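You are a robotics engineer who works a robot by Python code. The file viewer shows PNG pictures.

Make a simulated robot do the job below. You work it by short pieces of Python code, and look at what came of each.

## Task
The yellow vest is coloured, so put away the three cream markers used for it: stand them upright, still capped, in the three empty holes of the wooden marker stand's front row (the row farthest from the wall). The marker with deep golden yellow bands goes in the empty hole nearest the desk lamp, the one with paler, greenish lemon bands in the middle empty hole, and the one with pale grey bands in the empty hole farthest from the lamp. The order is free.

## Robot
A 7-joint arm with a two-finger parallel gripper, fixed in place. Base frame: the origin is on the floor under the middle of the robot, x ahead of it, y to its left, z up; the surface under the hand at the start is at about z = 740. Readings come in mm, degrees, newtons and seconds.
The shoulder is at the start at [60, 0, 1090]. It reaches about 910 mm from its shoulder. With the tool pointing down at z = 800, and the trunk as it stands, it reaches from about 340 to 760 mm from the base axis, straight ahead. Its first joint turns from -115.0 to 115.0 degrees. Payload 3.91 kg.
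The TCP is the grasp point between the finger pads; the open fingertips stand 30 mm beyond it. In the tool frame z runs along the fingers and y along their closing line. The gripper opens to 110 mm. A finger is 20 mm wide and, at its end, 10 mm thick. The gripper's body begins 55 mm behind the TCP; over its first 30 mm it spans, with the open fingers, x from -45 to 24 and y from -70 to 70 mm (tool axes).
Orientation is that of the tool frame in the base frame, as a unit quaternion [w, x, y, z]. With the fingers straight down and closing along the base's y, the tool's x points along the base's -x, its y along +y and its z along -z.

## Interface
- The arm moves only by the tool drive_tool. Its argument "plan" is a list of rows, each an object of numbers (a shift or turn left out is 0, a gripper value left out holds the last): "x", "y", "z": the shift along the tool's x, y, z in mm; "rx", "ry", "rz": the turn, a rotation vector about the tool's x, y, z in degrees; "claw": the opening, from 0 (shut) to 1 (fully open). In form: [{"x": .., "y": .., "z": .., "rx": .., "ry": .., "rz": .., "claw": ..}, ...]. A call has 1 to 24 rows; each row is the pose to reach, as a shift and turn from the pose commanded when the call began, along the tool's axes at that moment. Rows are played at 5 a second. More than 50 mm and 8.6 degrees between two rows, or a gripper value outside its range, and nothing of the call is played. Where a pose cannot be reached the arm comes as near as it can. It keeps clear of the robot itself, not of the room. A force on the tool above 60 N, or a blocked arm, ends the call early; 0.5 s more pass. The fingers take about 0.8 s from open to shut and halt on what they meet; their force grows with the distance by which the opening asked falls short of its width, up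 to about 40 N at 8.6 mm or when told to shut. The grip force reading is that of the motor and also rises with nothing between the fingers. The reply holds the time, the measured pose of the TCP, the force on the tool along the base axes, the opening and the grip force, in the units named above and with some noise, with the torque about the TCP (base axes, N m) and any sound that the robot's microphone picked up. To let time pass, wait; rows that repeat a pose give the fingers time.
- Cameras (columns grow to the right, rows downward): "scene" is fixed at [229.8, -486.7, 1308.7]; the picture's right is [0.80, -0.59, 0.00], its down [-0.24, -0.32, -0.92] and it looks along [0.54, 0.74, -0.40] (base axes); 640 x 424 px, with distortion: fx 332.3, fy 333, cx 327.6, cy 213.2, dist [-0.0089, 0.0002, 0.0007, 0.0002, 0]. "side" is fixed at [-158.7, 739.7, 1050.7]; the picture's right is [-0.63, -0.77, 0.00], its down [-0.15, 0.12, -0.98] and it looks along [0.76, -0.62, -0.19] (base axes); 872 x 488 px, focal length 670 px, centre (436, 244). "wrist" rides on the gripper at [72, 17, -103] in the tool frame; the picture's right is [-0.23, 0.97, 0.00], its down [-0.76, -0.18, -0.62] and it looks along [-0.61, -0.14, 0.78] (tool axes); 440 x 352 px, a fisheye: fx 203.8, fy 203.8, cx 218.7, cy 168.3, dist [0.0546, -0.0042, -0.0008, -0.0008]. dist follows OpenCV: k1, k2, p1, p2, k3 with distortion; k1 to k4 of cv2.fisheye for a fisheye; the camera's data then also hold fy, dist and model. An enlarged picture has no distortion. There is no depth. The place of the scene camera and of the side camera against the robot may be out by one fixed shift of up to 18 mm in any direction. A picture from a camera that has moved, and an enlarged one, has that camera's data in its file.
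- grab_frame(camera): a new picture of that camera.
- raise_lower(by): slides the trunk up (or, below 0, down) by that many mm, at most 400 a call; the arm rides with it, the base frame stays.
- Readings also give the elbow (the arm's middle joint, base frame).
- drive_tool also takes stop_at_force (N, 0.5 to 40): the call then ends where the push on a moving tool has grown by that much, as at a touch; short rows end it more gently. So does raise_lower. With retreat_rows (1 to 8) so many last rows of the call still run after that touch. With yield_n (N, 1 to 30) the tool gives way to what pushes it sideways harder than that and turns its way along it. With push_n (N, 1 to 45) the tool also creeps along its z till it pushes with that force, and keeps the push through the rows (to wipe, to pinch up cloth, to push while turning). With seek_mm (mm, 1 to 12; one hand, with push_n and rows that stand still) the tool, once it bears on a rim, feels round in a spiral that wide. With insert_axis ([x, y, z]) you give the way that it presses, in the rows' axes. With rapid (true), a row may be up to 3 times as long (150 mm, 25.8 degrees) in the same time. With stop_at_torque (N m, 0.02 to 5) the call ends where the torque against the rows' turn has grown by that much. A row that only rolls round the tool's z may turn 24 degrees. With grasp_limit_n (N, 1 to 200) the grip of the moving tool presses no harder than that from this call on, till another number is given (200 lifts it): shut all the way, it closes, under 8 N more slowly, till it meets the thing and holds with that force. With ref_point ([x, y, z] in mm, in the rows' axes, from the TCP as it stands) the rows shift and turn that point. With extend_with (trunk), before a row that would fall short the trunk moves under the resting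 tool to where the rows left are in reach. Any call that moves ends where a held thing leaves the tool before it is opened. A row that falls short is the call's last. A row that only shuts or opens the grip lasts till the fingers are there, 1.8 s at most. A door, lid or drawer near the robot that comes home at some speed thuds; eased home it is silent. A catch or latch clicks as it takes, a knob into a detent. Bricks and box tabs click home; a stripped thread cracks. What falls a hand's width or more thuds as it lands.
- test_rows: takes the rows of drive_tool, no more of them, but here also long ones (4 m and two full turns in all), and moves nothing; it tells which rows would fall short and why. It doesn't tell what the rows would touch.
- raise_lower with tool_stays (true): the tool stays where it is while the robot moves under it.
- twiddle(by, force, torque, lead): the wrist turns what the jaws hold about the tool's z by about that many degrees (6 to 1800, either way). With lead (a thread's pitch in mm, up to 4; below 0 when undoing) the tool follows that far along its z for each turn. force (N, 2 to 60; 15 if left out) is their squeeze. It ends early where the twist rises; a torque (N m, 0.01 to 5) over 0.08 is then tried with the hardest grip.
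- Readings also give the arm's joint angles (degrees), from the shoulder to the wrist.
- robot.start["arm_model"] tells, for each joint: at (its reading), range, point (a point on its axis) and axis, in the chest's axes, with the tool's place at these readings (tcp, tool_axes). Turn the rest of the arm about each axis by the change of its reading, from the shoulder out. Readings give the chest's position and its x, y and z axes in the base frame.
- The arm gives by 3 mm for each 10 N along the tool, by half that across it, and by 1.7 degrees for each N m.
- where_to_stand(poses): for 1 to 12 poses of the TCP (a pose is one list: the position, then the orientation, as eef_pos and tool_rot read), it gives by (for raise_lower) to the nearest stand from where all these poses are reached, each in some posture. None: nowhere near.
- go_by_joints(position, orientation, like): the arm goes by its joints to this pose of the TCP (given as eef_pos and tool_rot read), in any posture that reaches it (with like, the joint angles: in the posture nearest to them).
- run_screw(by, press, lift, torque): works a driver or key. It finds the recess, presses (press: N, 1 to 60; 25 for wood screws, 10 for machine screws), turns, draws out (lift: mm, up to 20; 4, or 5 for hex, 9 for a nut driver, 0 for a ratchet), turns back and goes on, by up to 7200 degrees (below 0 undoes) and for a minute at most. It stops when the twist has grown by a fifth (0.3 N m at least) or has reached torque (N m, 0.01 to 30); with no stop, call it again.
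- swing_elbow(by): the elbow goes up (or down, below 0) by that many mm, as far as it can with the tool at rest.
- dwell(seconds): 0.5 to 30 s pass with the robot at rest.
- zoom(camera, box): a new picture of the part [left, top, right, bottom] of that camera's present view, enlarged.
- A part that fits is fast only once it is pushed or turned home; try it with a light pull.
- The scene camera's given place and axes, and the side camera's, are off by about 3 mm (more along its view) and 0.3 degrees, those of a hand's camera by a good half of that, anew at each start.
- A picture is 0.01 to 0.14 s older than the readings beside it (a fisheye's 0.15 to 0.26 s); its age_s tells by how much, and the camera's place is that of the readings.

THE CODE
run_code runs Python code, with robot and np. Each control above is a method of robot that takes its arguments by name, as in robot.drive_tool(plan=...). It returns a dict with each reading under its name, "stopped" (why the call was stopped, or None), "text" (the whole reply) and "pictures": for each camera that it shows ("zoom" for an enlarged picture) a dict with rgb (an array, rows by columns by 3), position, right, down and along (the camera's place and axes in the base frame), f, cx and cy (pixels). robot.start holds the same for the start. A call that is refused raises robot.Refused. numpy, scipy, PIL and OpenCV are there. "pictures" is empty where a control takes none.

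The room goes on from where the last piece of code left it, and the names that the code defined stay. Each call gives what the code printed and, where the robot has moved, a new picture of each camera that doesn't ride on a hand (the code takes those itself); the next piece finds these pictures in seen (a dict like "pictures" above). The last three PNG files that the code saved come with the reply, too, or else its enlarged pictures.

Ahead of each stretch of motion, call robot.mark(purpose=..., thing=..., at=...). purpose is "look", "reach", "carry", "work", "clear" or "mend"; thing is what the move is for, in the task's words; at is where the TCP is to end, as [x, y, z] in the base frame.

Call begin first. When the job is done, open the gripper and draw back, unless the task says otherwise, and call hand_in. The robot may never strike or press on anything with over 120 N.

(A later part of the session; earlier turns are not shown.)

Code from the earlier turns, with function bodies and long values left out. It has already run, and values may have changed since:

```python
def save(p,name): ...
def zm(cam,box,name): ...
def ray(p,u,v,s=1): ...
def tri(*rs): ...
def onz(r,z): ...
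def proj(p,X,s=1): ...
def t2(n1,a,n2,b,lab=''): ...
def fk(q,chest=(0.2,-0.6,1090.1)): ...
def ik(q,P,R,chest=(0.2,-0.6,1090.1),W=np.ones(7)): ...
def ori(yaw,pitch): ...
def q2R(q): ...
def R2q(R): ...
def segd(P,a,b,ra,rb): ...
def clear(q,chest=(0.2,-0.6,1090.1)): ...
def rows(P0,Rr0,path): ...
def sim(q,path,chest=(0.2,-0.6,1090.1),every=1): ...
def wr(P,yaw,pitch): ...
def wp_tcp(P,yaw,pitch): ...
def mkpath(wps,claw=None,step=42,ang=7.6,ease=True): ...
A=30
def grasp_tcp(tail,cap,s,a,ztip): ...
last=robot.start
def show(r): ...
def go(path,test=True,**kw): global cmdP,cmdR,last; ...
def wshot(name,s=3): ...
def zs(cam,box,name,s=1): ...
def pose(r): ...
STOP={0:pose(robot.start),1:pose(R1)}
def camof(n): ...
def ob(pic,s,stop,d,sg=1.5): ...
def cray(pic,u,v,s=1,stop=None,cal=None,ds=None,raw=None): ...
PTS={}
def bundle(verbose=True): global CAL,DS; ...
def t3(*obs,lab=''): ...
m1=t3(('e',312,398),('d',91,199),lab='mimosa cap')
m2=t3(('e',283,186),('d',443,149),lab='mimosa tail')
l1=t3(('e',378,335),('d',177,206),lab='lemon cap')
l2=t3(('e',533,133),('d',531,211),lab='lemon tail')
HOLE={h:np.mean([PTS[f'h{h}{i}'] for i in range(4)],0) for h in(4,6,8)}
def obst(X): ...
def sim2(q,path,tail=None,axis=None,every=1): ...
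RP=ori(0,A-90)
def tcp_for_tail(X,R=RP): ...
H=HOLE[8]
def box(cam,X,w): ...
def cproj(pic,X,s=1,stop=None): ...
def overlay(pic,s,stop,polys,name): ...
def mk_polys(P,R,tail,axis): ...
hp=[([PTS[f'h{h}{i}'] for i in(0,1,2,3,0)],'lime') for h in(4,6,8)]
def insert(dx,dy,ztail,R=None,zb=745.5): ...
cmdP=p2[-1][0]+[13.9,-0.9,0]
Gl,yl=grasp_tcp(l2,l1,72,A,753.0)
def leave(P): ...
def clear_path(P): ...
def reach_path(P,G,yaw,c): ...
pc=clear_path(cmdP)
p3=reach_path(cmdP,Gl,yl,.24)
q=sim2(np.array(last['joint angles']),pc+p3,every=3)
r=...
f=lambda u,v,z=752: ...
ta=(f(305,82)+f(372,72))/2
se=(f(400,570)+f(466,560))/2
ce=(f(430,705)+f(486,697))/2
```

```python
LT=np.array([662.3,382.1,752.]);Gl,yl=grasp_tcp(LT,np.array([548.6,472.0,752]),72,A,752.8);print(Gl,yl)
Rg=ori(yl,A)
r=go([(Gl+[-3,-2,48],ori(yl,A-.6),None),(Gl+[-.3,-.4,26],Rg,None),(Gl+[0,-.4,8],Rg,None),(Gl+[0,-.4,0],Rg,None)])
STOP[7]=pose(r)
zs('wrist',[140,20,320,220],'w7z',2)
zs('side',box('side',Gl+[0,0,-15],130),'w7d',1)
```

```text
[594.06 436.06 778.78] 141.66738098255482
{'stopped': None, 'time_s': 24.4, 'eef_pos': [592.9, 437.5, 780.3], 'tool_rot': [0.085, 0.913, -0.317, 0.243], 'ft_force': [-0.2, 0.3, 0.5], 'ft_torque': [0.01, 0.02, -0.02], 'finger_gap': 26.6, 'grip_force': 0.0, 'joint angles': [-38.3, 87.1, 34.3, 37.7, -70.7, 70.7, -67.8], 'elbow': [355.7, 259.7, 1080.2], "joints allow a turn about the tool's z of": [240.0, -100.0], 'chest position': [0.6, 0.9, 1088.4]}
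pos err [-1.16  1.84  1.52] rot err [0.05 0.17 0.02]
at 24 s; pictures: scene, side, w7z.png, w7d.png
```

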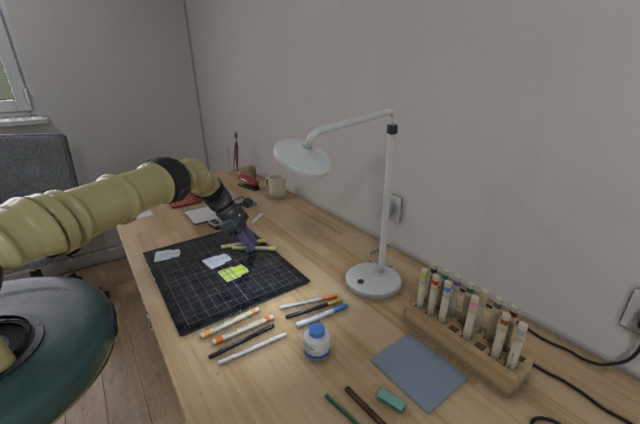

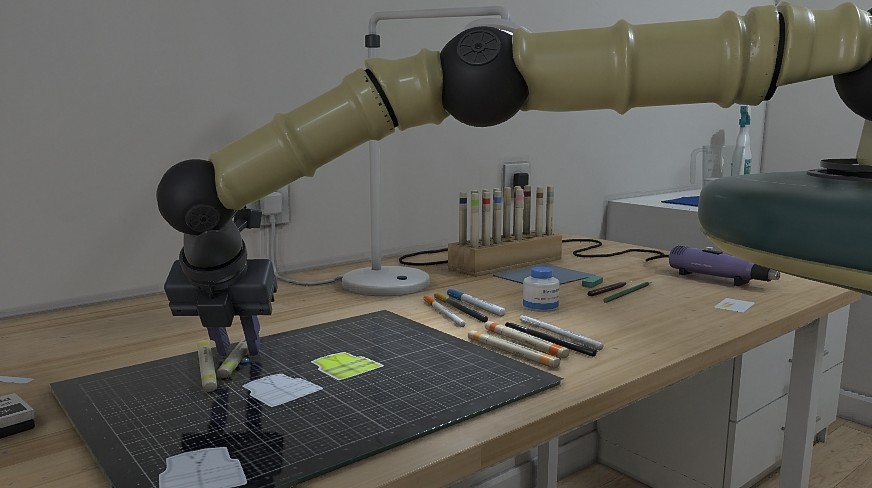

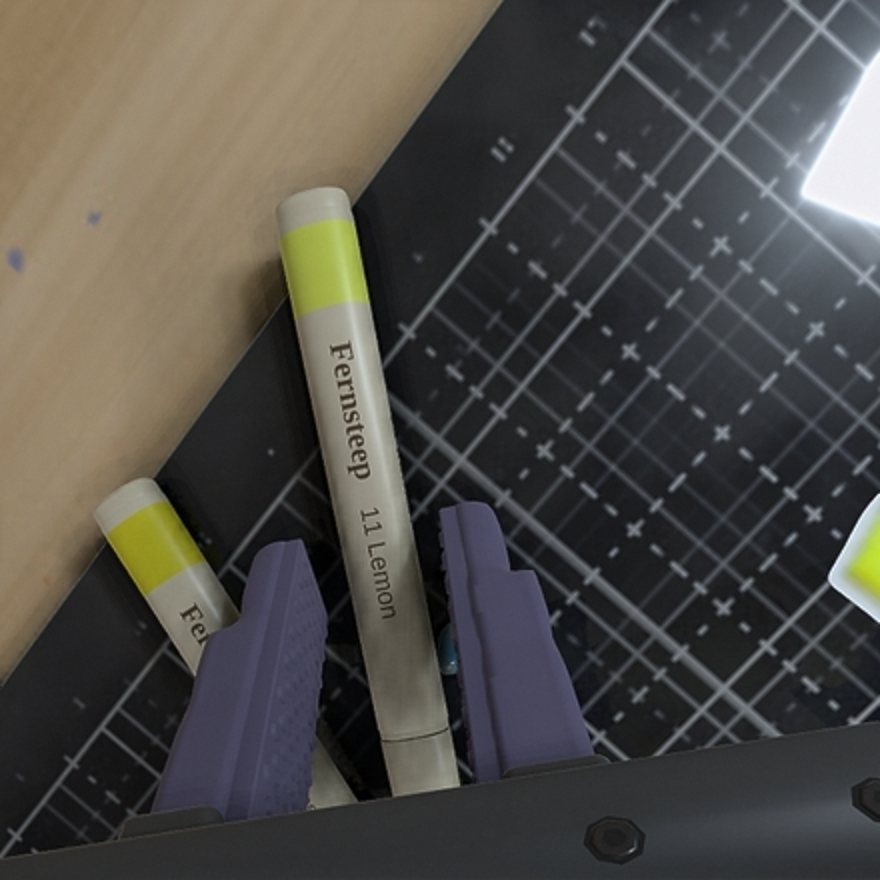

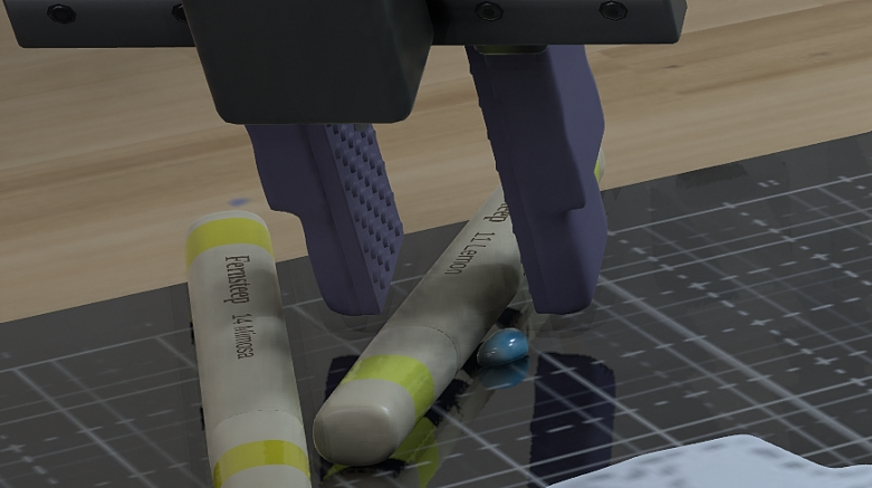

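```python
Pn=cmdP+[1.3,-1.4,-2.2]
r=go([(Pn,Rg,None),(Pn,Rg,0)],grasp_limit_n=25)
STOP[8]=pose(r)
zs('wrist',[140,20,320,220],'w8z',2)
zs('side',box('side',Gl+[0,0,-15],130),'w8d',1)
```

```text
{'stopped': None, 'time_s': 25.5, 'eef_pos': [594.4, 436.4, 778.1], 'tool_rot': [0.084, 0.913, -0.316, 0.243], 'ft_force': [-0.3, -0.5, 1.2], 'ft_torque': [0.01, 0.02, 0.0], 'finger_gap': 14.3, 'grip_force': 23.1, 'joint angles': [-38.0, 87.2, 34.1, 38.1, -70.9, 70.3, -67.6], 'elbow': [350.5, 259.9, 1076.9], "joints allow a turn about the tool's z of": [240.0, -100.0], 'chest position': [0.5, 0.9, 1088.4]}
pos err [-0.96  2.14  1.52] rot err [0.13 0.15 0.15]
at 25 s; pictures: scene, side, w8z.png, w8d.png
```

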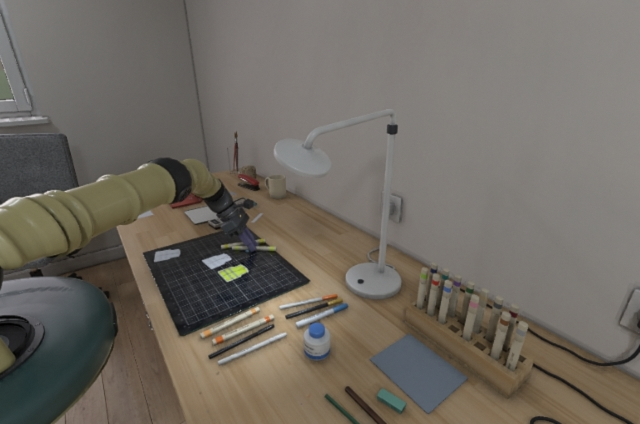

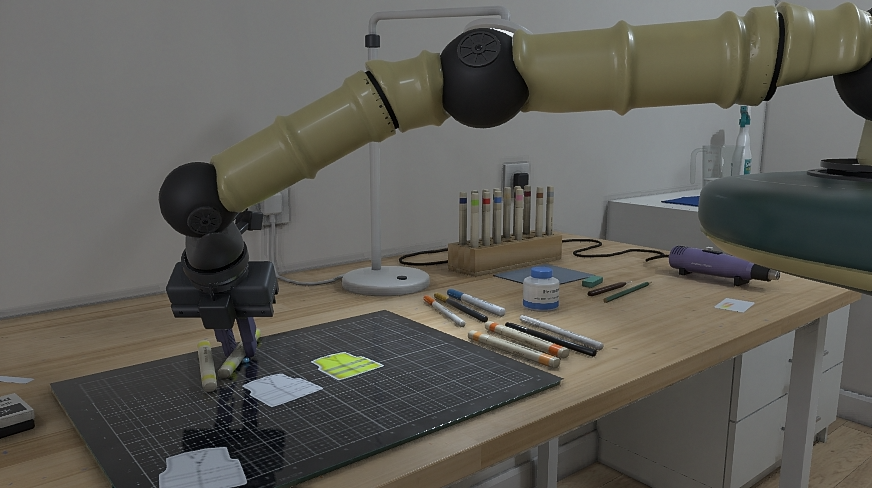

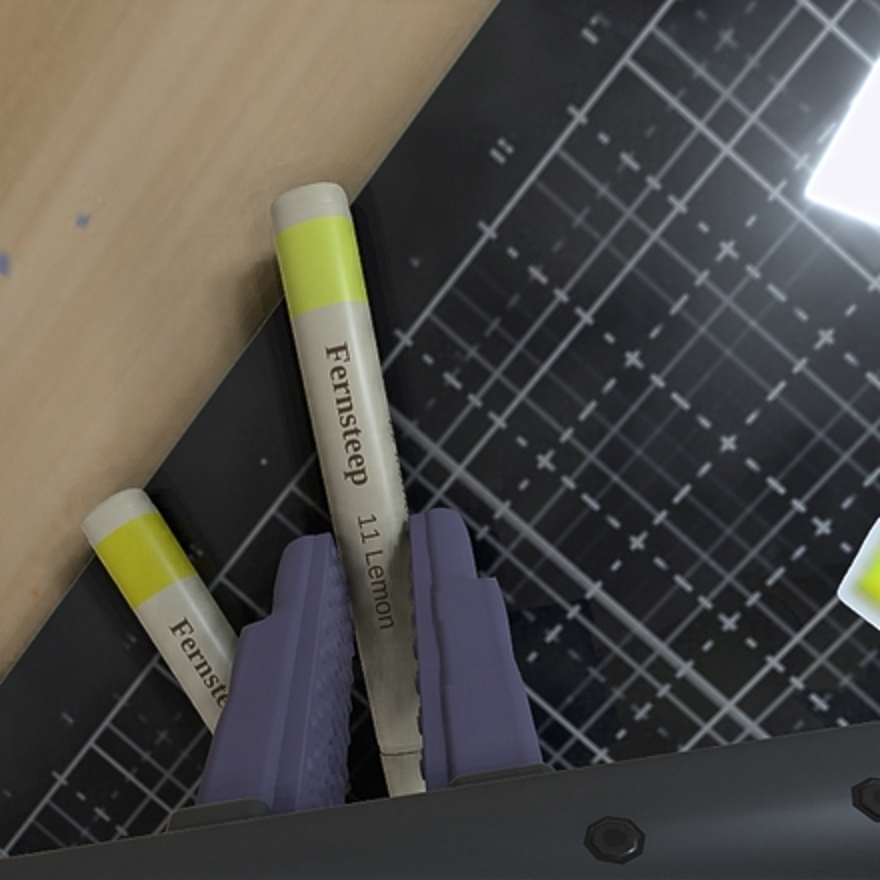

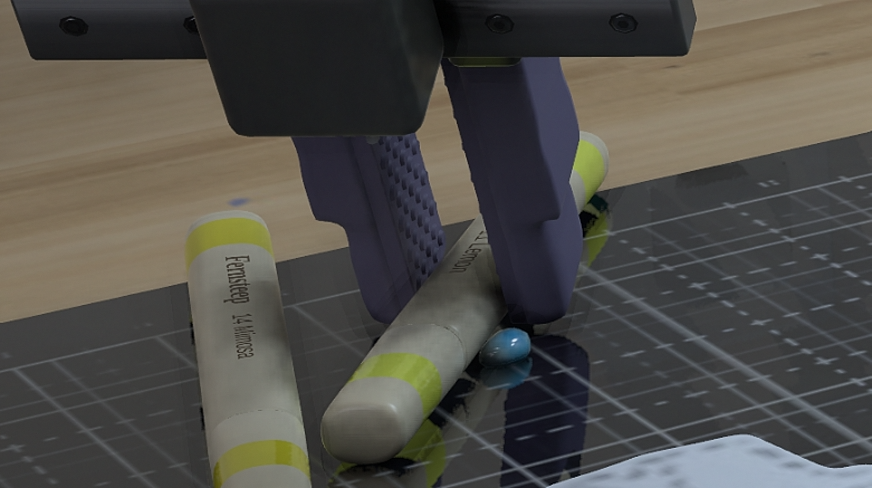

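```python
P,R=STOP[8];tail=R.T@(LT-P);print(tail);tail[1]=-0.6;tail+=np.array([.4,0,-.5]);axis=R.T@np.array([np.cos(np.radians(yl)),np.sin(np.radians(yl)),0]);axis[1]=0;print(tail,axis)
H=HOLE[6]
def carry_path(P,yaw,H):
    a=[(P+[0,0,9],ori(yaw,A),None)]
    return a+mkpath([wp_tcp(P+[0,0,9],yaw,A),wp_tcp(P+[-6,-5,55],yaw-3,A-1),[455,410,1050,yaw-22,21],[400,230,1090,yaw-62,8],[385,10,1110,24,-12],[415,-170,1100,-2,-38],wp_tcp(tcp_for_tail(H+[-85,0,48]),0,A-87),wp_tcp(tcp_for_tail(H+[-22,0,22]),0,A-90)],step=46,ang=8.2)
p4=carry_path(cmdP,yl,H)
q=sim2(np.array(last['joint angles']),p4,tail,axis)
```

```text
[62.47  0.72 65.86]
[62.87 -0.6  65.36] [-0.87  0.   -0.5 ]
0 [595. 434. 786.] [-38.  87.  34.  38. -71.  71. -68.] e0.00 lamp 165 obst 3 cam 129 tail [664. 381. 760.]
1 [593. 433. 810.] [-37.  83.  35.  41. -70.  72. -67.] e0.00 lamp 157 obst 27 cam 153 tail [661. 378. 784.]
2 [575. 417. 843.] [-34.  77.  36.  52. -67.  74. -59.] e0.00 lamp 137 obst 57 cam 186 tail [636. 357. 814.]
3 [541. 390. 851.] [-30.  71.  37.  67. -65.  71. -47.] e0.00 lamp 113 obst 62 cam 193 tail [594. 325. 819.]
4 [507. 361. 856.] [-26.  66.  37.  79. -63.  67. -37.] e0.00 lamp 100 obst 62 cam 196 tail [552. 292. 819.]
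5 [477. 330. 862.] [-22.  61.  38.  89. -61.  64. -28.] e0.00 lamp 96 obst 65 cam 201 tail [513. 258. 822.]
6 [452. 301. 869.] [-19.  57.  39.  98. -59.  59. -20.] e0.00 lamp 99 obst 68 cam 207 tail [477. 226. 825.]
7 [430. 272. 875.] [-15.  54.  39. 106. -57.  54. -12.] e0.00 lamp 100 obst 71 cam 211 tail [445. 196. 828.]
8 [413. 244. 880.] [-11.  50.  39. 113. -55.  49.  -6.] e0.00 lamp 99 obst 73 cam 214 tail [418. 169. 830.]
9 [401. 219. 885.] [ -8.  47.  38. 118. -55.  44.   0.] e0.00 lamp 96 obst 74 cam 216 tail [395. 146. 831.]
10 [393. 196. 888.] [ -5.  45.  38. 123. -54.  39.   6.] e0.00 lamp 91 obst 74 cam 217 tail [379. 127. 831.]
11 [390. 175. 891.] [ -2.  42.  36. 127. -54.  34.  11.] e0.00 lamp 87 obst 74 cam 218 tail [367. 111. 831.]
12 [389. 155. 894.] [  1.  40.  34. 130. -54.  29.  15.] e0.00 lamp 82 obst 75 cam 218 tail [359.  97. 832.]
13 [390. 135. 897.] [  3.  38.  32. 132. -54.  24.  20.] e0.00 lamp 79 obst 75 cam 218 tail [354.  83. 832.]
14 [394. 114. 900.] [  5.  36.  29. 135. -54.  19.  24.] e0.00 lamp 71 obst 76 cam 218 tail [353.  70. 833.]
15 [400.  91. 903.] [  7.  34.  25. 136. -55.  14.  28.] e0.00 lamp 64 obst 76 cam 218 tail [356.  54. 833.]
16 [409.  64. 906.] [  7.  32.  19. 138. -57.   8.  33.] e0.00 lamp 57 obst 76 cam 216 tail [364.  35. 833.]
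17 [422.  33. 909.] [  7.  31.  11. 139. -58.   2.  36.] e0.00 lamp 56 obst 76 cam 214 tail [378.  12. 833.]
18 [438.  -3. 912.] [  5.  30.   2. 138. -58.  -6.  36.] e0.00 lamp 59 obst 75 cam 210 tail [398. -17. 832.]
19 [459. -40. 916.] [  5.  31.  -5. 137. -55. -12.  35.] e0.00 lamp 66 obst 76 cam 206 tail [423. -48. 833.]
20 [481. -79. 921.] [  7.  32.  -9. 135. -53. -16.  34.] e0.00 lamp 77 obst 72 cam 202 tail [452. -83. 835.]
21 [ 504. -117.  927.] [ 10.  34. -12. 132. -51. -21.  34.] e0.00 lamp 92 obst 77 cam 195 tail [ 481. -119.  839.]
22 [ 527. -155.  934.] [ 13.  36. -14. 128. -50. -25.  33.] e0.00 lamp 111 obst 87 cam 191 tail [ 513. -155.  844.]
23 [ 554. -190.  941.] [ 16.  38. -14. 123. -51. -30.  33.] e0.00 lamp 134 obst 94 cam 190 tail [ 549. -191.  851.]
24 [ 584. -223.  942.] [ 20.  42. -14. 117. -52. -35.  32.] e0.00 lamp 150 obst 94 cam 178 tail [ 589. -224.  851.]
25 [ 619. -251.  937.] [ 23.  47. -13. 110. -52. -40.  32.] e0.00 lamp 155 obst 91 cam 161 tail [ 632. -252.  848.]
26 [ 659. -264.  926.] [ 23.  53. -12. 101. -49. -43.  32.] e0.00 lamp 145 obst 76 cam 139 tail [ 680. -265.  838.]
27 [ 701. -264.  909.] [ 22.  58. -11.  93. -47. -41.  33.] e0.00 lamp 127 obst 33 cam 118 tail [ 725. -265.  822.]
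28 [ 719. -264.  901.] [ 22.  61. -10.  89. -47. -40.  34.] e0.00 lamp 120 obst 14 cam 108 tail [ 745. -265.  814.]
at 25 s; pictures: none, as the robot has not moved
```

```python
robot.mark(purpose='carry',thing='marker with greenish lemon bands',at=tcp_for_tail([H[0],H[1],747]).round().tolist())
r=go(p4[:5])
if r and not r['stopped'] and r['finger_gap']>12:
    r=go(p4[5:])
    STOP[9]=P,R=pose(r);print(P+R@tail)
    zs('wrist',[140,0,320,200],'w9z',2)
    zs('scene',box('scene',H+[0,0,55],150),'w9s',2)
    zs('side',box('side',H+[0,0,70],200),'w9d',1)
    overlay('w9z',2,9,hp+mk_polys(P,R,tail,axis),'o1.png');overlay('w9s',2,9,hp+mk_polys(P,R,tail,axis),'o2.png');overlay('w9d',2,9,hp+mk_polys(P,R,tail,axis),'o3.png')
```

```text
{'stopped': None, 'time_s': 26.9, 'eef_pos': [504.6, 360.2, 853.6], 'tool_rot': [0.092, 0.863, -0.466, 0.172], 'ft_force': [-1.3, -0.3, -0.8], 'ft_torque': [-0.02, 0.0, 0.01], 'finger_gap': 14.2, 'grip_force': 23.8, 'joint angles': [-25.4, 67.0, 39.0, 79.7, -65.5, 67.9, -35.8], 'elbow': [381.9, 180.7, 1222.0], "joints allow a turn about the tool's z of": [290.0, -140.0], 'chest position': [0.8, 0.8, 1096.1]}
pos err [-1.93 -0.62 -2.26] rot err [-0.08 -0.15  0.21]
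{'stopped': None, 'time_s': 32.3, 'eef_pos': [719.9, -263.5, 902.8], 'tool_rot': [0.501, -0.001, 0.866, 0.001], 'ft_force': [0.0, 0.0, -0.5], 'ft_torque': [-0.02, 0.0, -0.01], 'finger_gap': 14.2, 'grip_force': 23.6, 'joint angles': [19.8, 61.9, -14.5, 88.3, -46.8, -42.5, 36.3], 'elbow': [394.2, -131.4, 1245.6], "joints allow a turn about the tool's z of": [320.0, -280.0], 'chest position': [0.6, 0.3, 1096.1]}
pos err [0.52 0.93 1.87] rot err [ 0.04 -0.1   0.16]
[ 745.22 -263.97  815.72]
at 32 s; pictures: scene, side, o1.png, o2.png, o3.png
```

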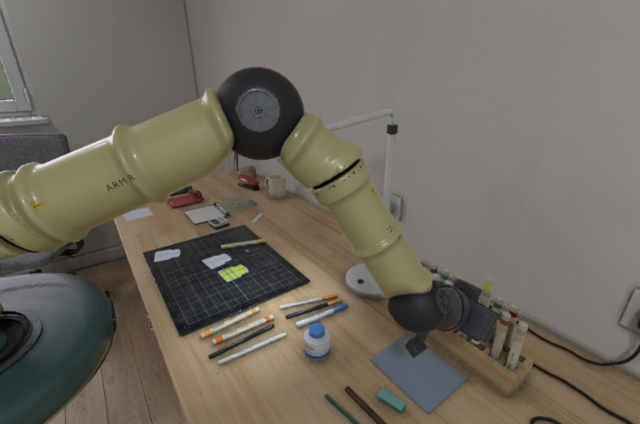

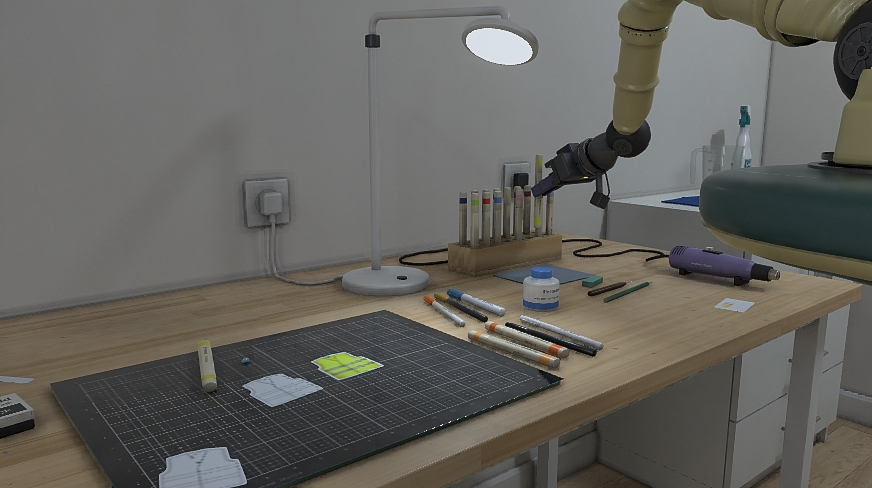

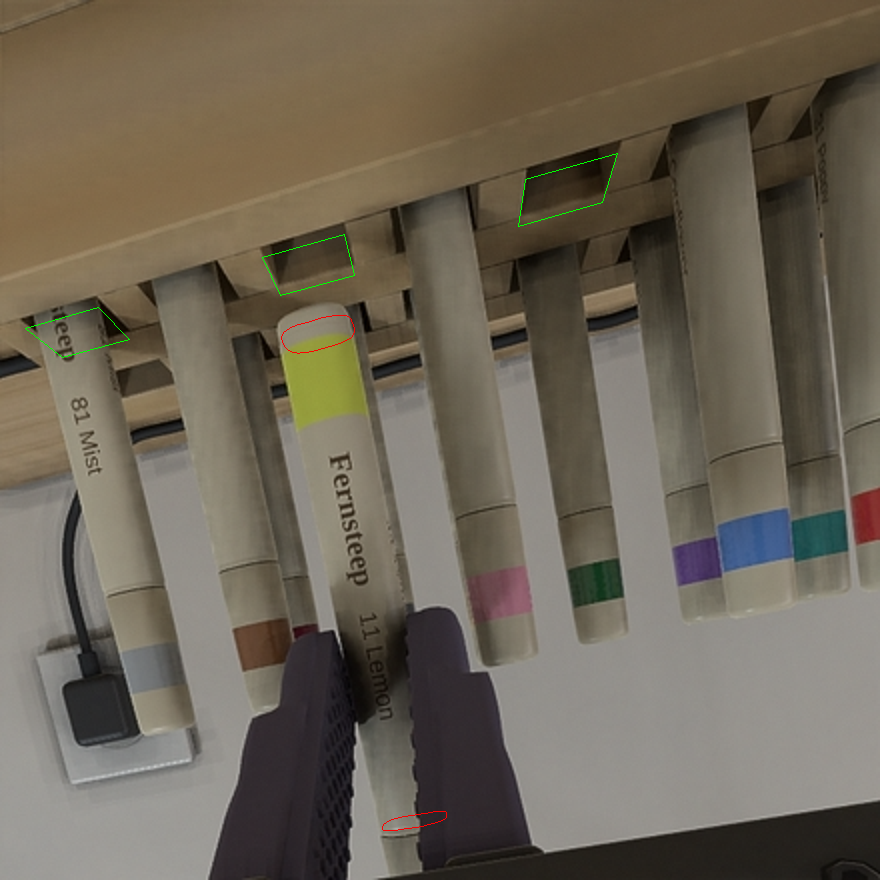

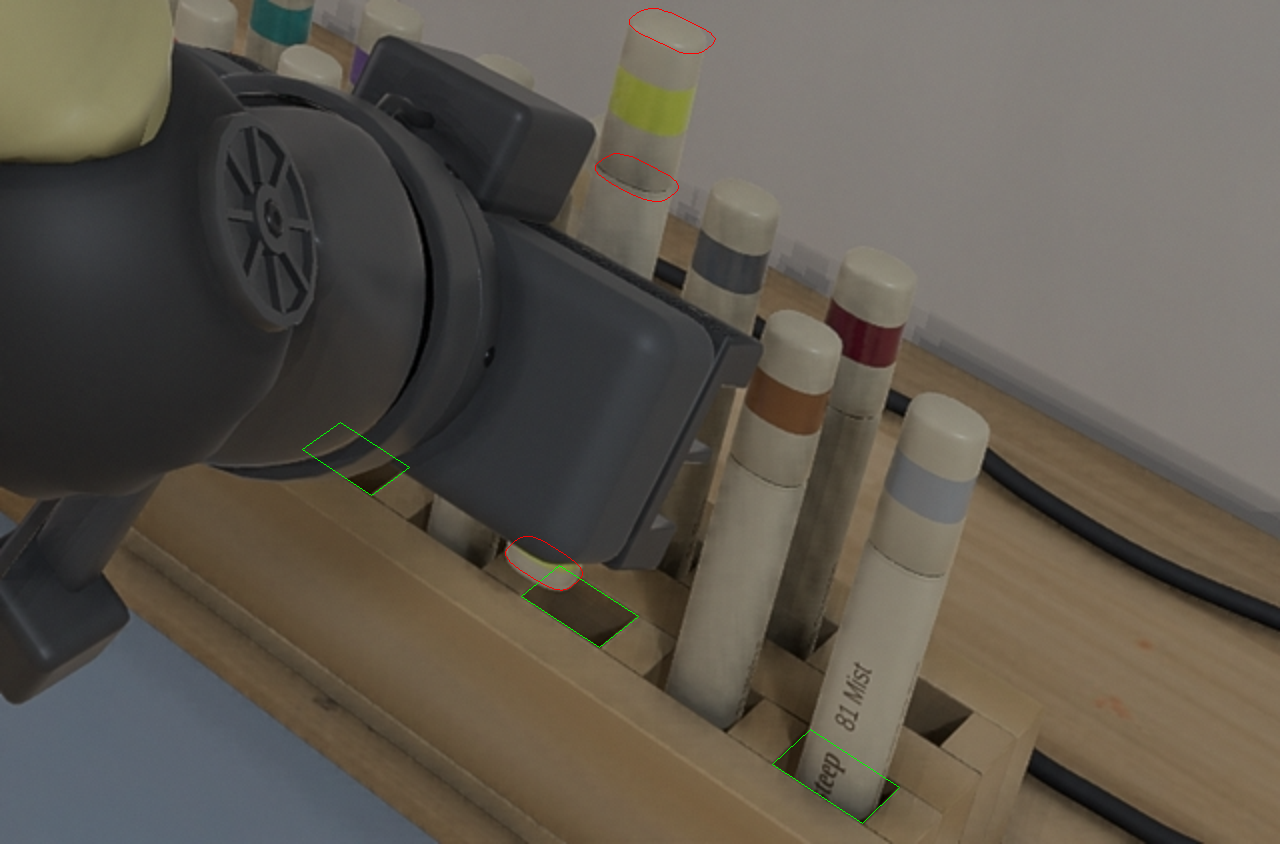

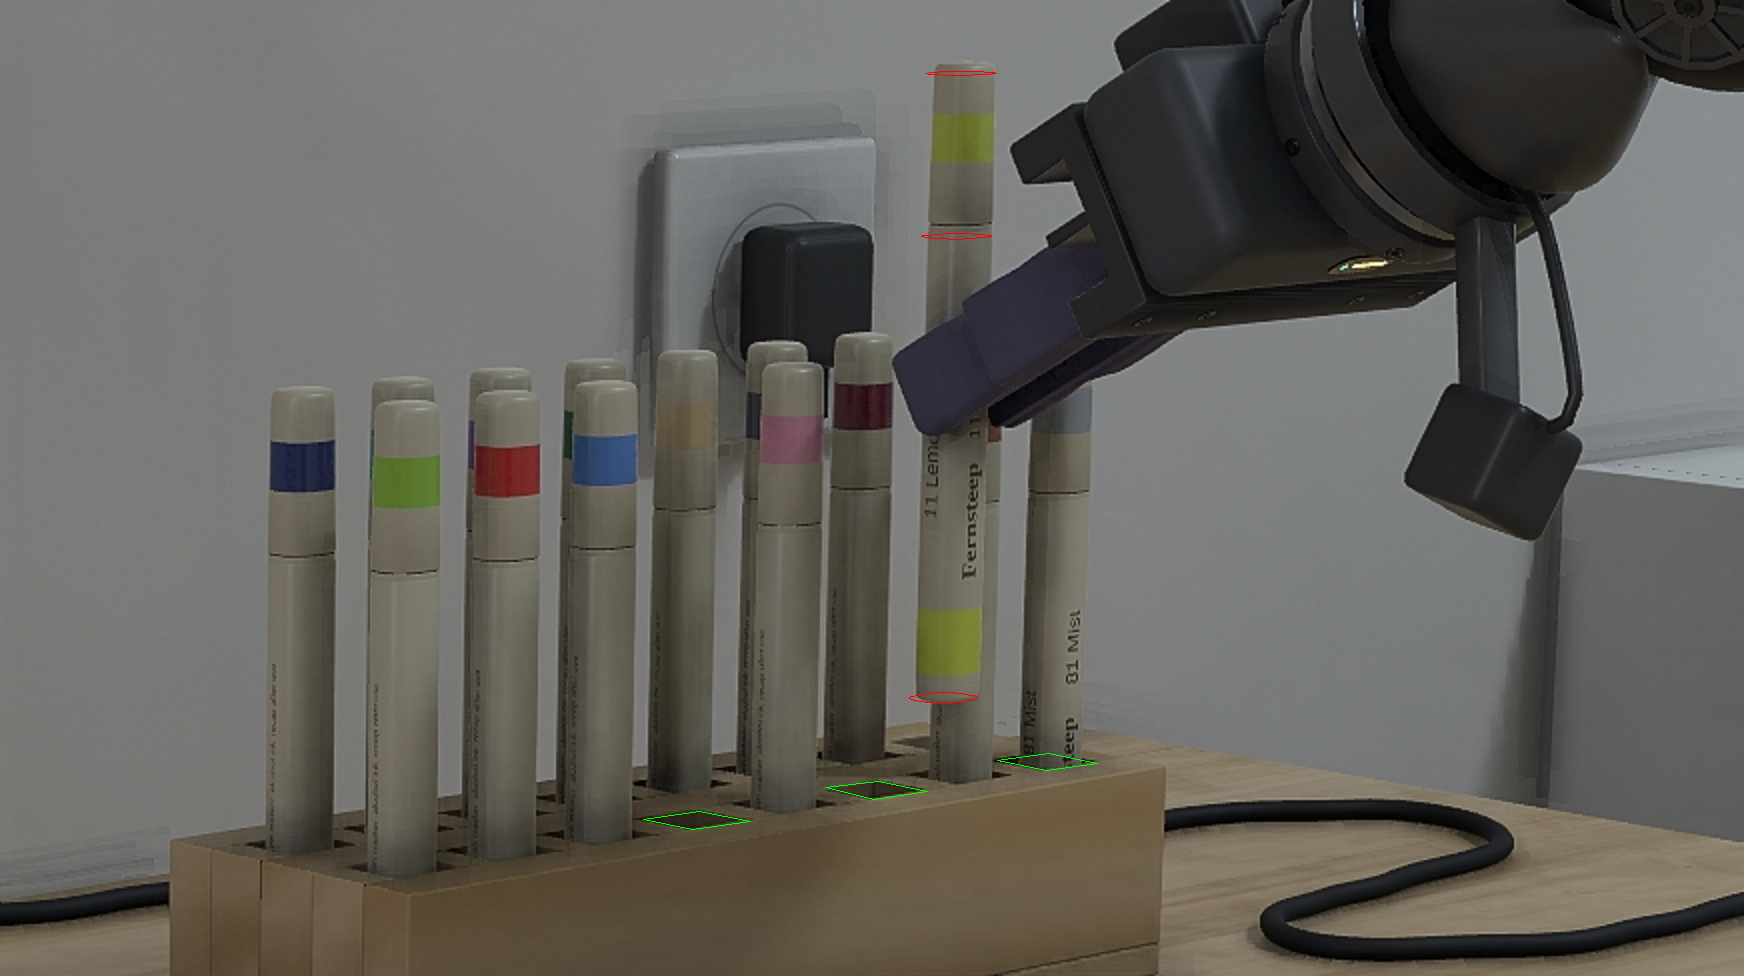

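```python
bt=t3(('w9s',543,564,2),('w9d',947,697,2),lab='tail')
tp=t3(('w9s',670,30,2),('w9d',965,63,2),lab='top')
bw=t3(('w9z',312,322,2,9),('w9d',947,694,2),lab='tail w+d')
d=tp-bt;print(np.linalg.norm(d),np.degrees(d[:2]/d[2]),H-bt)
```

```text
tail [ 744.41 -264.16  817.  ] [0.07 0.07]
top [ 743.96 -264.16  962.46] [0.68 0.68]
tail w+d [ 743.49 -264.22  816.41] [1.49 1.49]
145.46069941202194 [-0.18 -0.  ] [ 22.14  -0.87 -25.19]
at 32 s; pictures: none, as the robot has not moved
```

```python
b0=cmdP.copy()
r=insert(21.6,-0.4,816.0,zb=745.0)
STOP[10]=pose(r);print('tail',STOP[10][0]+STOP[10][1]@tail)
zs('wrist',[140,20,320,220],'w10z',2)
zs('side',box('side',H+[0,0,50],200),'w10d',1)
```

```text
{'stopped': "stopped in row 8: the force on the tool changed by as much as was asked; the commanded pose now lies on the row's line, as far along as the tool got", 'time_s': 36.4, 'eef_pos': [741.5, -263.2, 833.4], 'tool_rot': [0.502, -0.002, 0.865, 0.001], 'ft_force': [0.4, -0.2, 1.7], 'ft_torque': [-0.03, -0.05, 0.0], 'finger_gap': 14.2, 'grip_force': 23.4, 'joint angles': [19.9, 72.1, -13.3, 78.7, -43.3, -41.8, 34.4], 'elbow': [415.1, -135.3, 1182.0], "joints allow a turn about the tool's z of": [320.0, -260.0], 'chest position': [0.6, 0.7, 1096.4], 'stopped in row 8': "the force on the tool changed by as much as was asked; the commanded pose now lies on the row's line, as far along as the tool got"}
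time_s: 36.4
eef_pos: [741.5, -263.2, 833.4]
tool_rot: [0.502, -0.002, 0.865, 0.001]
ft_force: [0.4, -0.2, 1.7]
ft_torque: [-0.03, -0.05, 0.0]
finger_gap: 14.2
grip_force: 23.4
joint angles: [19.9, 72.1, -13.3, 78.7, -43.3, -41.8, 34.4]
elbow: [415.1, -135.3, 1182.0]
joints allow a turn about the tool's z of: [320.0, -260.0]
trunk travel left (down, up): [-682.0, 308.0]
chest position: [0.6, 0.7, 1096.4]
chest axes: [[1.0, 0.0001, -0.0001], [-0.0001, 1.0, 0.0], [0.0001, 0.0, 1.0]]
stopped in row 8: the force on the tool changed by as much as was asked; the commanded pose now lies on the row's line, as far along as the tool got
tail [ 767.06 -263.71  746.39]
at 36 s; pictures: scene, side, w10z.png, w10d.png
```

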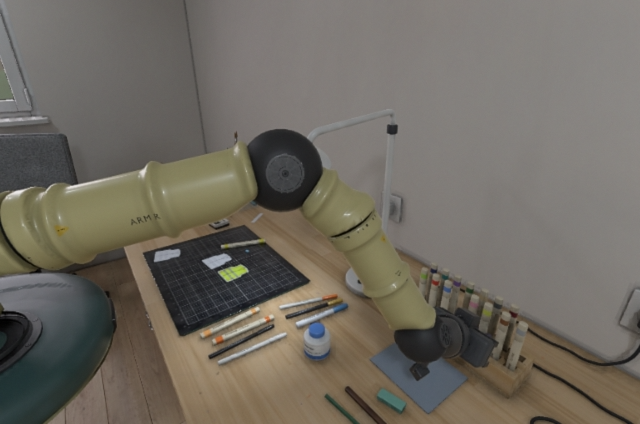

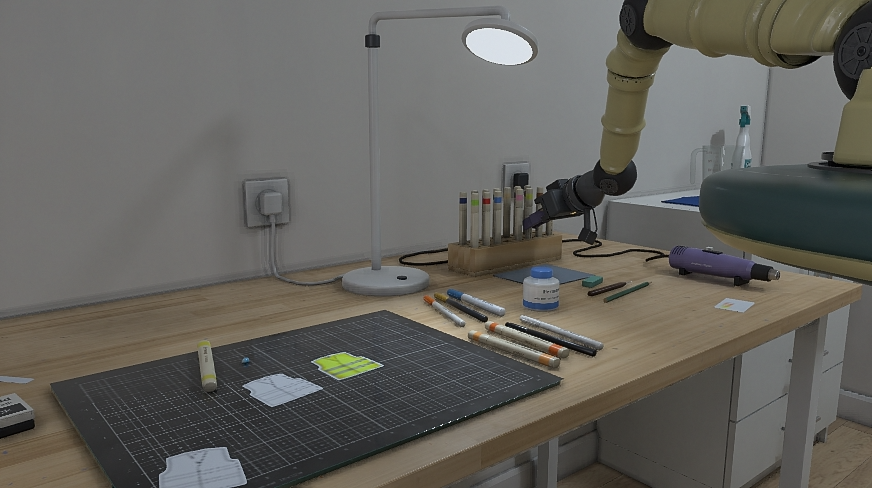

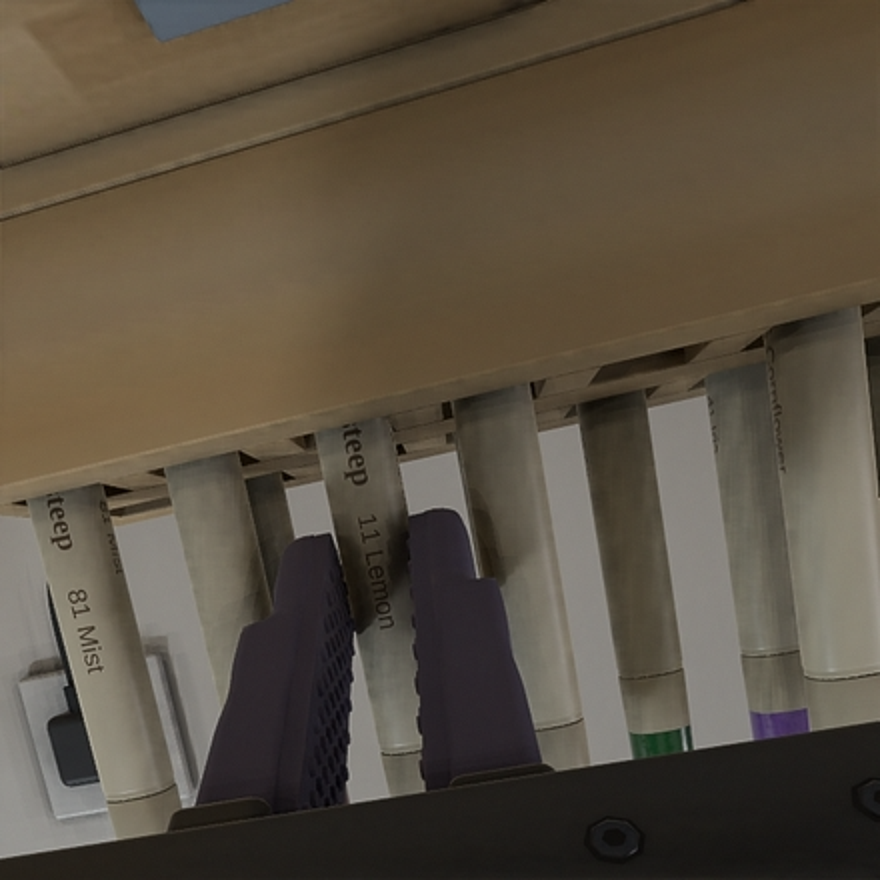

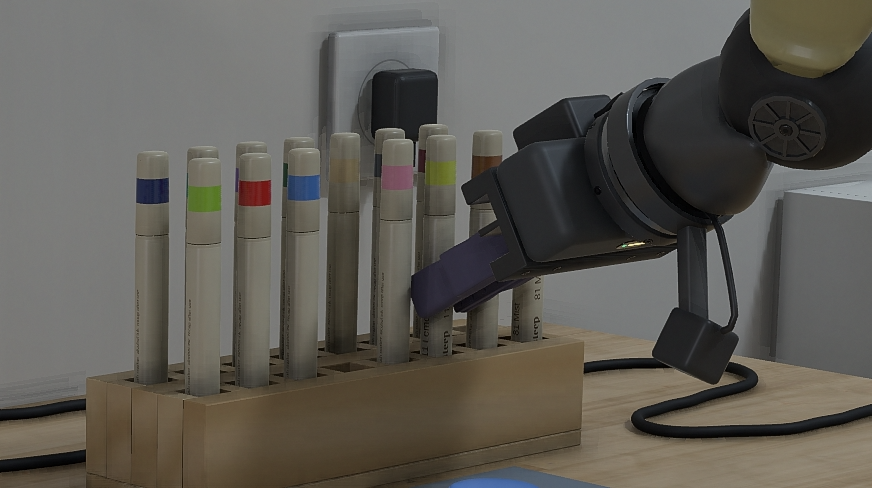

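```python
cmdP=b0+[21.6,-0.4,0];cmdP[2]=831.8;cmdR=RP.copy()
YT=np.array([658.2,453.5,752.]);Gy,yy=grasp_tcp(YT,np.array([557.3,485.9,752]),80,A,752.8);print(Gy,yy)
def clear_path(P):
    s=P+[-25,0,12]
    return [(P,RP,.173)]+leave(P)+mkpath([wp_tcp(s,0,-60),wp_tcp(s+[-65,2,30],-2,-53),wp_tcp(s+[-135,34,44],-4,-40),[420,-150,1072,4,-25]],step=42,ang=7.8,ease=False)
pc=clear_path(cmdP)
p5=mkpath([[420,-150,1072,4,-25],[385,10,1095,32,-7],[390,240,1080,yy-62,9],[425,420,1040,yy-20,22],wp_tcp(Gy+[-5,-3,58],yy,A-1)],step=48.5,ang=8.45,claw=(.173,.28))
print(len(pc),len(p5))
q=sim2(np.array(last['joint angles']),pc+p5+[(Gy,ori(yy,A),None)],every=2)
```

```text
[567.75 482.54 778.78] 162.1976556825411
10 22
0 [ 741. -265.  832.] [ 20.  71. -13.  79. -44. -41.  35.] e0.00 lamp 90 obst 0 cam 39 tail [ 767. -265.  817.]
2 [ 716. -265.  844.] [ 20.  68. -14.  86. -42. -45.  32.] e0.00 lamp 96 obst 17 cam 51 tail [ 742. -265.  829.]
4 [ 647. -262.  875.] [ 20.  58. -16. 102. -46. -43.  32.] e0.00 lamp 121 obst 88 cam 99 tail [ 671. -263.  857.]
6 [ 580. -230.  888.] [ 17.  49. -17. 114. -52. -32.  37.] e0.00 lamp 128 obst 108 cam 139 tail [ 599. -232.  865.]
8 [ 528. -175.  888.] [ 14.  43. -15. 123. -60. -24.  40.] e0.00 lamp 122 obst 105 cam 161 tail [ 543. -175.  862.]
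10 [ 493. -122.  887.] [ 11.  39. -12. 129. -65. -19.  42.] e0.00 lamp 107 obst 82 cam 172 tail [ 504. -120.  859.]
12 [441. -42. 890.] [  6.  34.  -4. 136. -73.  -9.  46.] e0.00 lamp 78 obst 81 cam 191 tail [448. -40. 861.]
14 [404.  29. 891.] [ 18.  35.  26. 139. -75.  11.  43.] e0.00 lamp 62 obst 105 cam 203 tail [407.  30. 862.]
16 [390.  81. 889.] [ 15.  39.  35. 137. -69.  22.  31.] e0.00 lamp 65 obst 102 cam 207 tail [390.  81. 859.]
18 [384. 122. 886.] [ 11.  42.  41. 134. -67.  30.  20.] e0.00 lamp 71 obst 99 cam 209 tail [384. 121. 856.]
20 [385. 160. 882.] [  6.  46.  44. 130. -66.  37.   9.] e0.00 lamp 73 obst 95 cam 209 tail [385. 157. 852.]
22 [394. 201. 878.] [ -0.  50.  46. 124. -67.  45.  -2.] e0.00 lamp 76 obst 91 cam 208 tail [394. 197. 848.]
24 [414. 252. 871.] [ -8.  55.  47. 114. -68.  54. -14.] e0.00 lamp 80 obst 85 cam 206 tail [416. 246. 842.]
26 [449. 314. 860.] [-16.  61.  46. 101. -72.  61. -29.] e0.00 lamp 77 obst 74 cam 198 tail [455. 307. 831.]
28 [494. 386. 848.] [-25.  68.  44.  84. -77.  66. -47.] e0.00 lamp 90 obst 64 cam 189 tail [504. 380. 821.]
30 [550. 462. 839.] [-33.  76.  43.  61. -81.  67. -68.] e0.00 lamp 134 obst 55 cam 181 tail [563. 457. 812.]
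32 [568. 483. 779.] [-37.  86.  42.  48. -84.  64. -74.] e0.00 lamp 163 obst -4 cam 122 tail [582. 478. 753.]
at 36 s; pictures: none, as the robot has not moved
```

```python
def jtrace(q,path):
    Q=[np.array(q,float)]
    for P,R,c in path: Q.append(ik(Q[-1],P,R)[0])
    return np.array(Q)
def build(y1,y2,pt1,pt2):
    s=cmdP+[-25,0,12];w=[420,-150,1072,y1,pt1]
    pc=[(cmdP,RP,.173)]+leave(cmdP)+mkpath([wp_tcp(s,0,-60),wp_tcp(s+[-65,2,30],-2,-53),wp_tcp(s+[-135,34,44],min(-4,y1*.7),(-54+pt1)/2),w],step=42,ang=7.8,ease=False)
    p5=mkpath([w,[385,10,1095,y2,pt2],[390,240,1080,yy-66,10],[425,420,1040,yy-20,22],wp_tcp(Gy+[-5,-3,58],yy,A-1)],step=48.5,ang=8.45,claw=(.173,.28))
    return pc,p5
for v in[(4,32,-25,-7),(-6,22,-22,-4),(-12,18,-20,-3),(-10,25,-14,0),(-15,15,-14,0)]:
    pc,p5=build(*v);Q=jtrace(last['joint angles'],pc+p5);d=np.diff(Q,axis=0)
    print(v,len(pc),len(p5),np.abs(d).max(0).round(),(d**2).sum().round(),Q[-1].round(),min(clear(q) for q in Q).round())
```

```text
(4, 32, -25, -7) 10 22 [ 7.  5. 16. 13. 10. 11. 11.] 4054.0 [-35.  79.  44.  54. -82.  67. -74.] 61.0
(-6, 22, -22, -4) 10 23 [ 5.  5. 14. 13.  5.  9. 11.] 3474.0 [-35.  79.  43.  54. -81.  67. -74.] 61.0
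(-12, 18, -20, -3) 10 24 [ 4.  6.  9. 13.  3.  7. 11.] 3153.0 [-35.  78.  42.  54. -80.  66. -74.] 61.0
(-10, 25, -14, 0) 11 23 [ 7.  6. 11. 13.  6.  9. 11.] 3777.0 [-34.  80.  46.  54. -84.  68. -74.] 61.0
(-15, 15, -14, 0) 11 24 [ 4.  6.  6. 13.  4.  8. 11.] 3309.0 [-35.  79.  44.  54. -82.  67. -74.] 61.0
at 36 s; pictures: none, as the robot has not moved
```

```python
pc,p5=build(-12,18,-20,-3)
robot.mark(purpose='clear',thing='marker with greenish lemon bands',at=pc[-1][0].round().tolist())
r=go(pc)
if r and not r['stopped']:
    robot.mark(purpose='reach',thing='marker with deep golden yellow bands',at=Gy.round().tolist())
    r=go(p5)
    STOP[11]=pose(r)
    zs('wrist',[140,60,310,230],'w11z',2)
    zs('scene',box('scene',HOLE[8]+[0,80,60],190),'w11s',2)
```

```text
{'stopped': None, 'time_s': 38.9, 'eef_pos': [486.7, -163.9, 879.7], 'tool_rot': [0.174, 0.1, 0.979, -0.019], 'ft_force': [0.3, -0.5, 0.4], 'ft_torque': [0.02, -0.03, -0.01], 'finger_gap': 19.2, 'grip_force': 0.1, 'joint angles': [14.3, 41.0, -10.6, 126.3, -55.4, -12.1, 47.3], 'elbow': [333.5, -75.3, 1364.7], "joints allow a turn about the tool's z of": [270.0, -260.0], 'chest position': [1.0, 0.7, 1096.0]}
pos err [-1.88  0.68  0.34] rot err [-0.17 -0.14  0.31]
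{'stopped': None, 'time_s': 44.4, 'eef_pos': [559.6, 480.9, 838.8], 'tool_rot': [0.039, 0.957, -0.149, 0.246], 'ft_force': [1.6, -0.1, -0.1], 'ft_torque': [0.05, -0.03, -0.01], 'finger_gap': 30.0, 'grip_force': 0.1, 'joint angles': [-35.8, 77.9, 40.4, 55.1, -78.8, 65.1, -73.8], 'elbow': [362.7, 248.7, 1149.6], "joints allow a turn about the tool's z of": [250.0, -90.0], 'chest position': [1.0, 0.2, 1097.0]}
pos err [-3.15  1.36  2.02] rot err [-0.03  0.17  0.08]
at 44 s; pictures: scene, side, w11z.png, w11s.png
```

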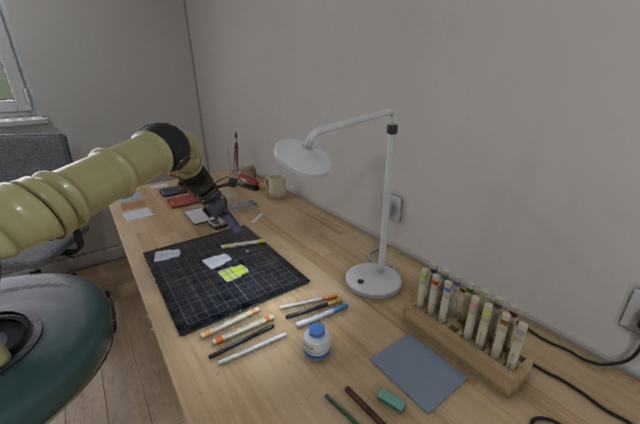

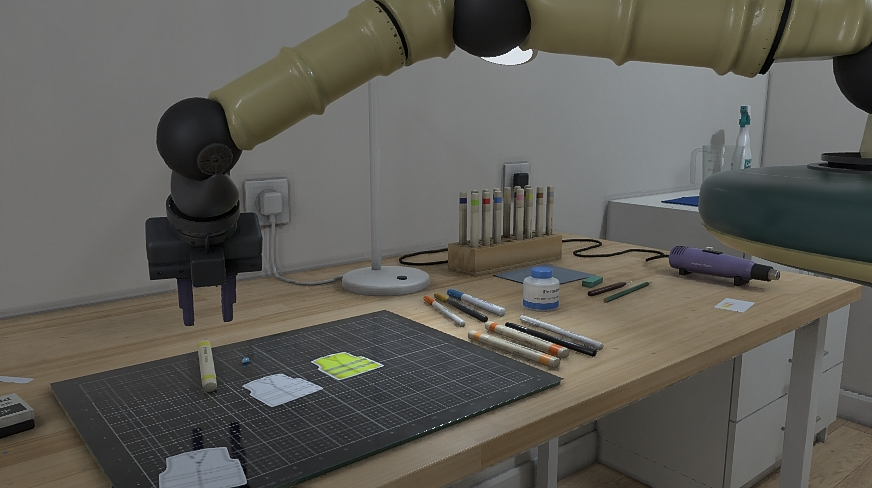

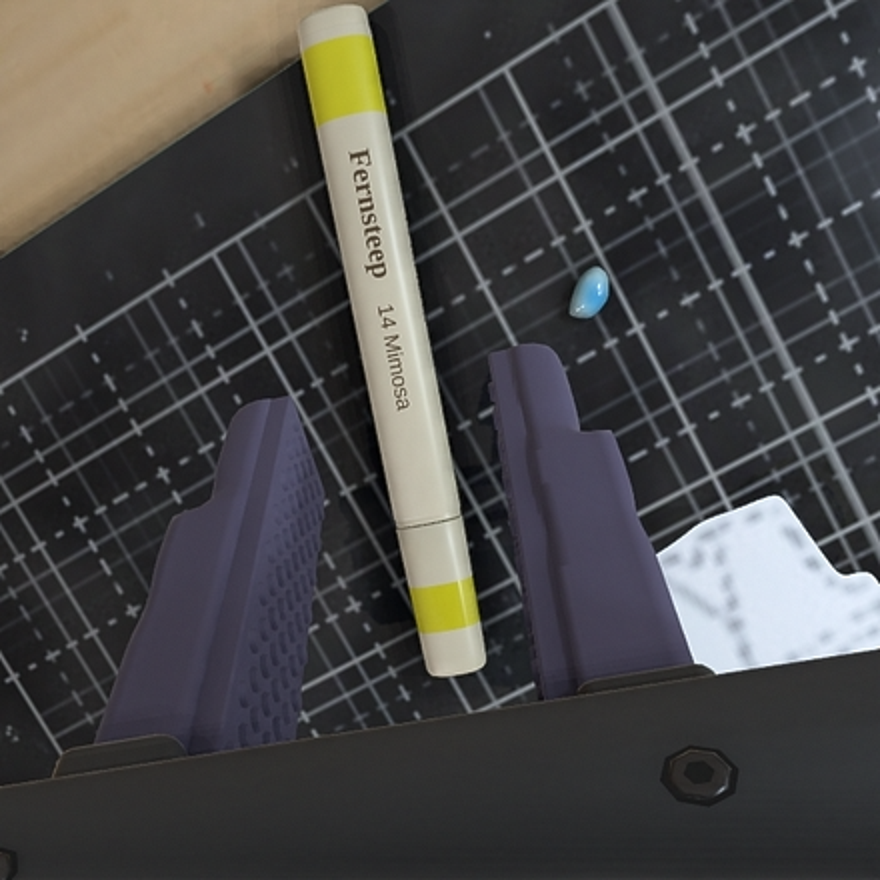

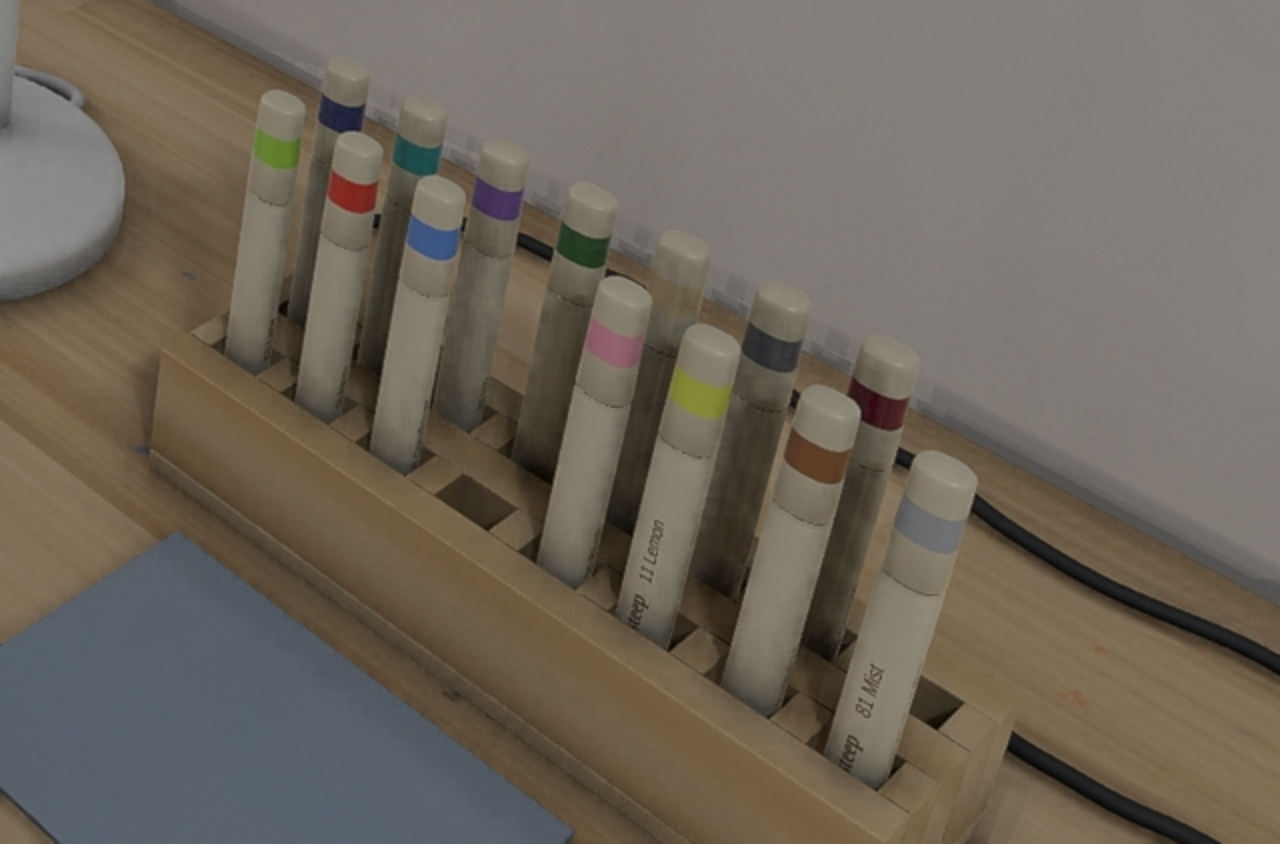

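```python
f=lambda u,v,z=752:onz(cray('w11z',u,v,2,11),z)
ta=(f(299,24)+f(368,13))/2;ce=(f(426,668)+f(485,660))/2
print(ta,ce,YT,'bead',f(589,293,748),PTS['bead'])
c=(ce-ta)/np.linalg.norm(ce-ta);YT=ta+c*1.0
Gy,yy=grasp_tcp(YT,ce,80,A,752.2);print(Gy,yy)
cmdP=STOP[11][0].copy();Rg=ori(yy,A)
r=go([(Gy+[-5,-1,47],ori(yy,A-.6),None),(Gy+[-.5,0,25],Rg,None),(Gy+[0,0,7],Rg,None),(Gy,Rg,None)])
STOP[12]=pose(r)
zs('side',box('side',Gy+[0,0,-15],130),'w12d',1)
```

```text
[657.26 453.3  752.  ] [519.45 499.04 752.  ] [658.2 453.5 752. ] bead [580.01 432.03 748.  ] [580.4  431.73 747.82]
[566.15 483.54 778.18] 161.639207710726
{'stopped': None, 'time_s': 45.7, 'eef_pos': [567.6, 481.7, 778.3], 'tool_rot': [0.041, 0.953, -0.152, 0.257], 'ft_force': [-0.2, 0.2, 0.4], 'ft_torque': [0.02, -0.04, 0.01], 'finger_gap': 30.0, 'grip_force': 0.0, 'joint angles': [-38.6, 85.3, 37.3, 47.4, -80.0, 62.1, -74.0], 'elbow': [350.2, 259.6, 1101.0], "joints allow a turn about the tool's z of": [250.0, -90.0], 'chest position': [0.9, 0.2, 1097.0]}
pos err [ 1.45 -1.84  0.12] rot err [-0.06 -0.17  0.24]
at 46 s; pictures: scene, side, w12d.png
```

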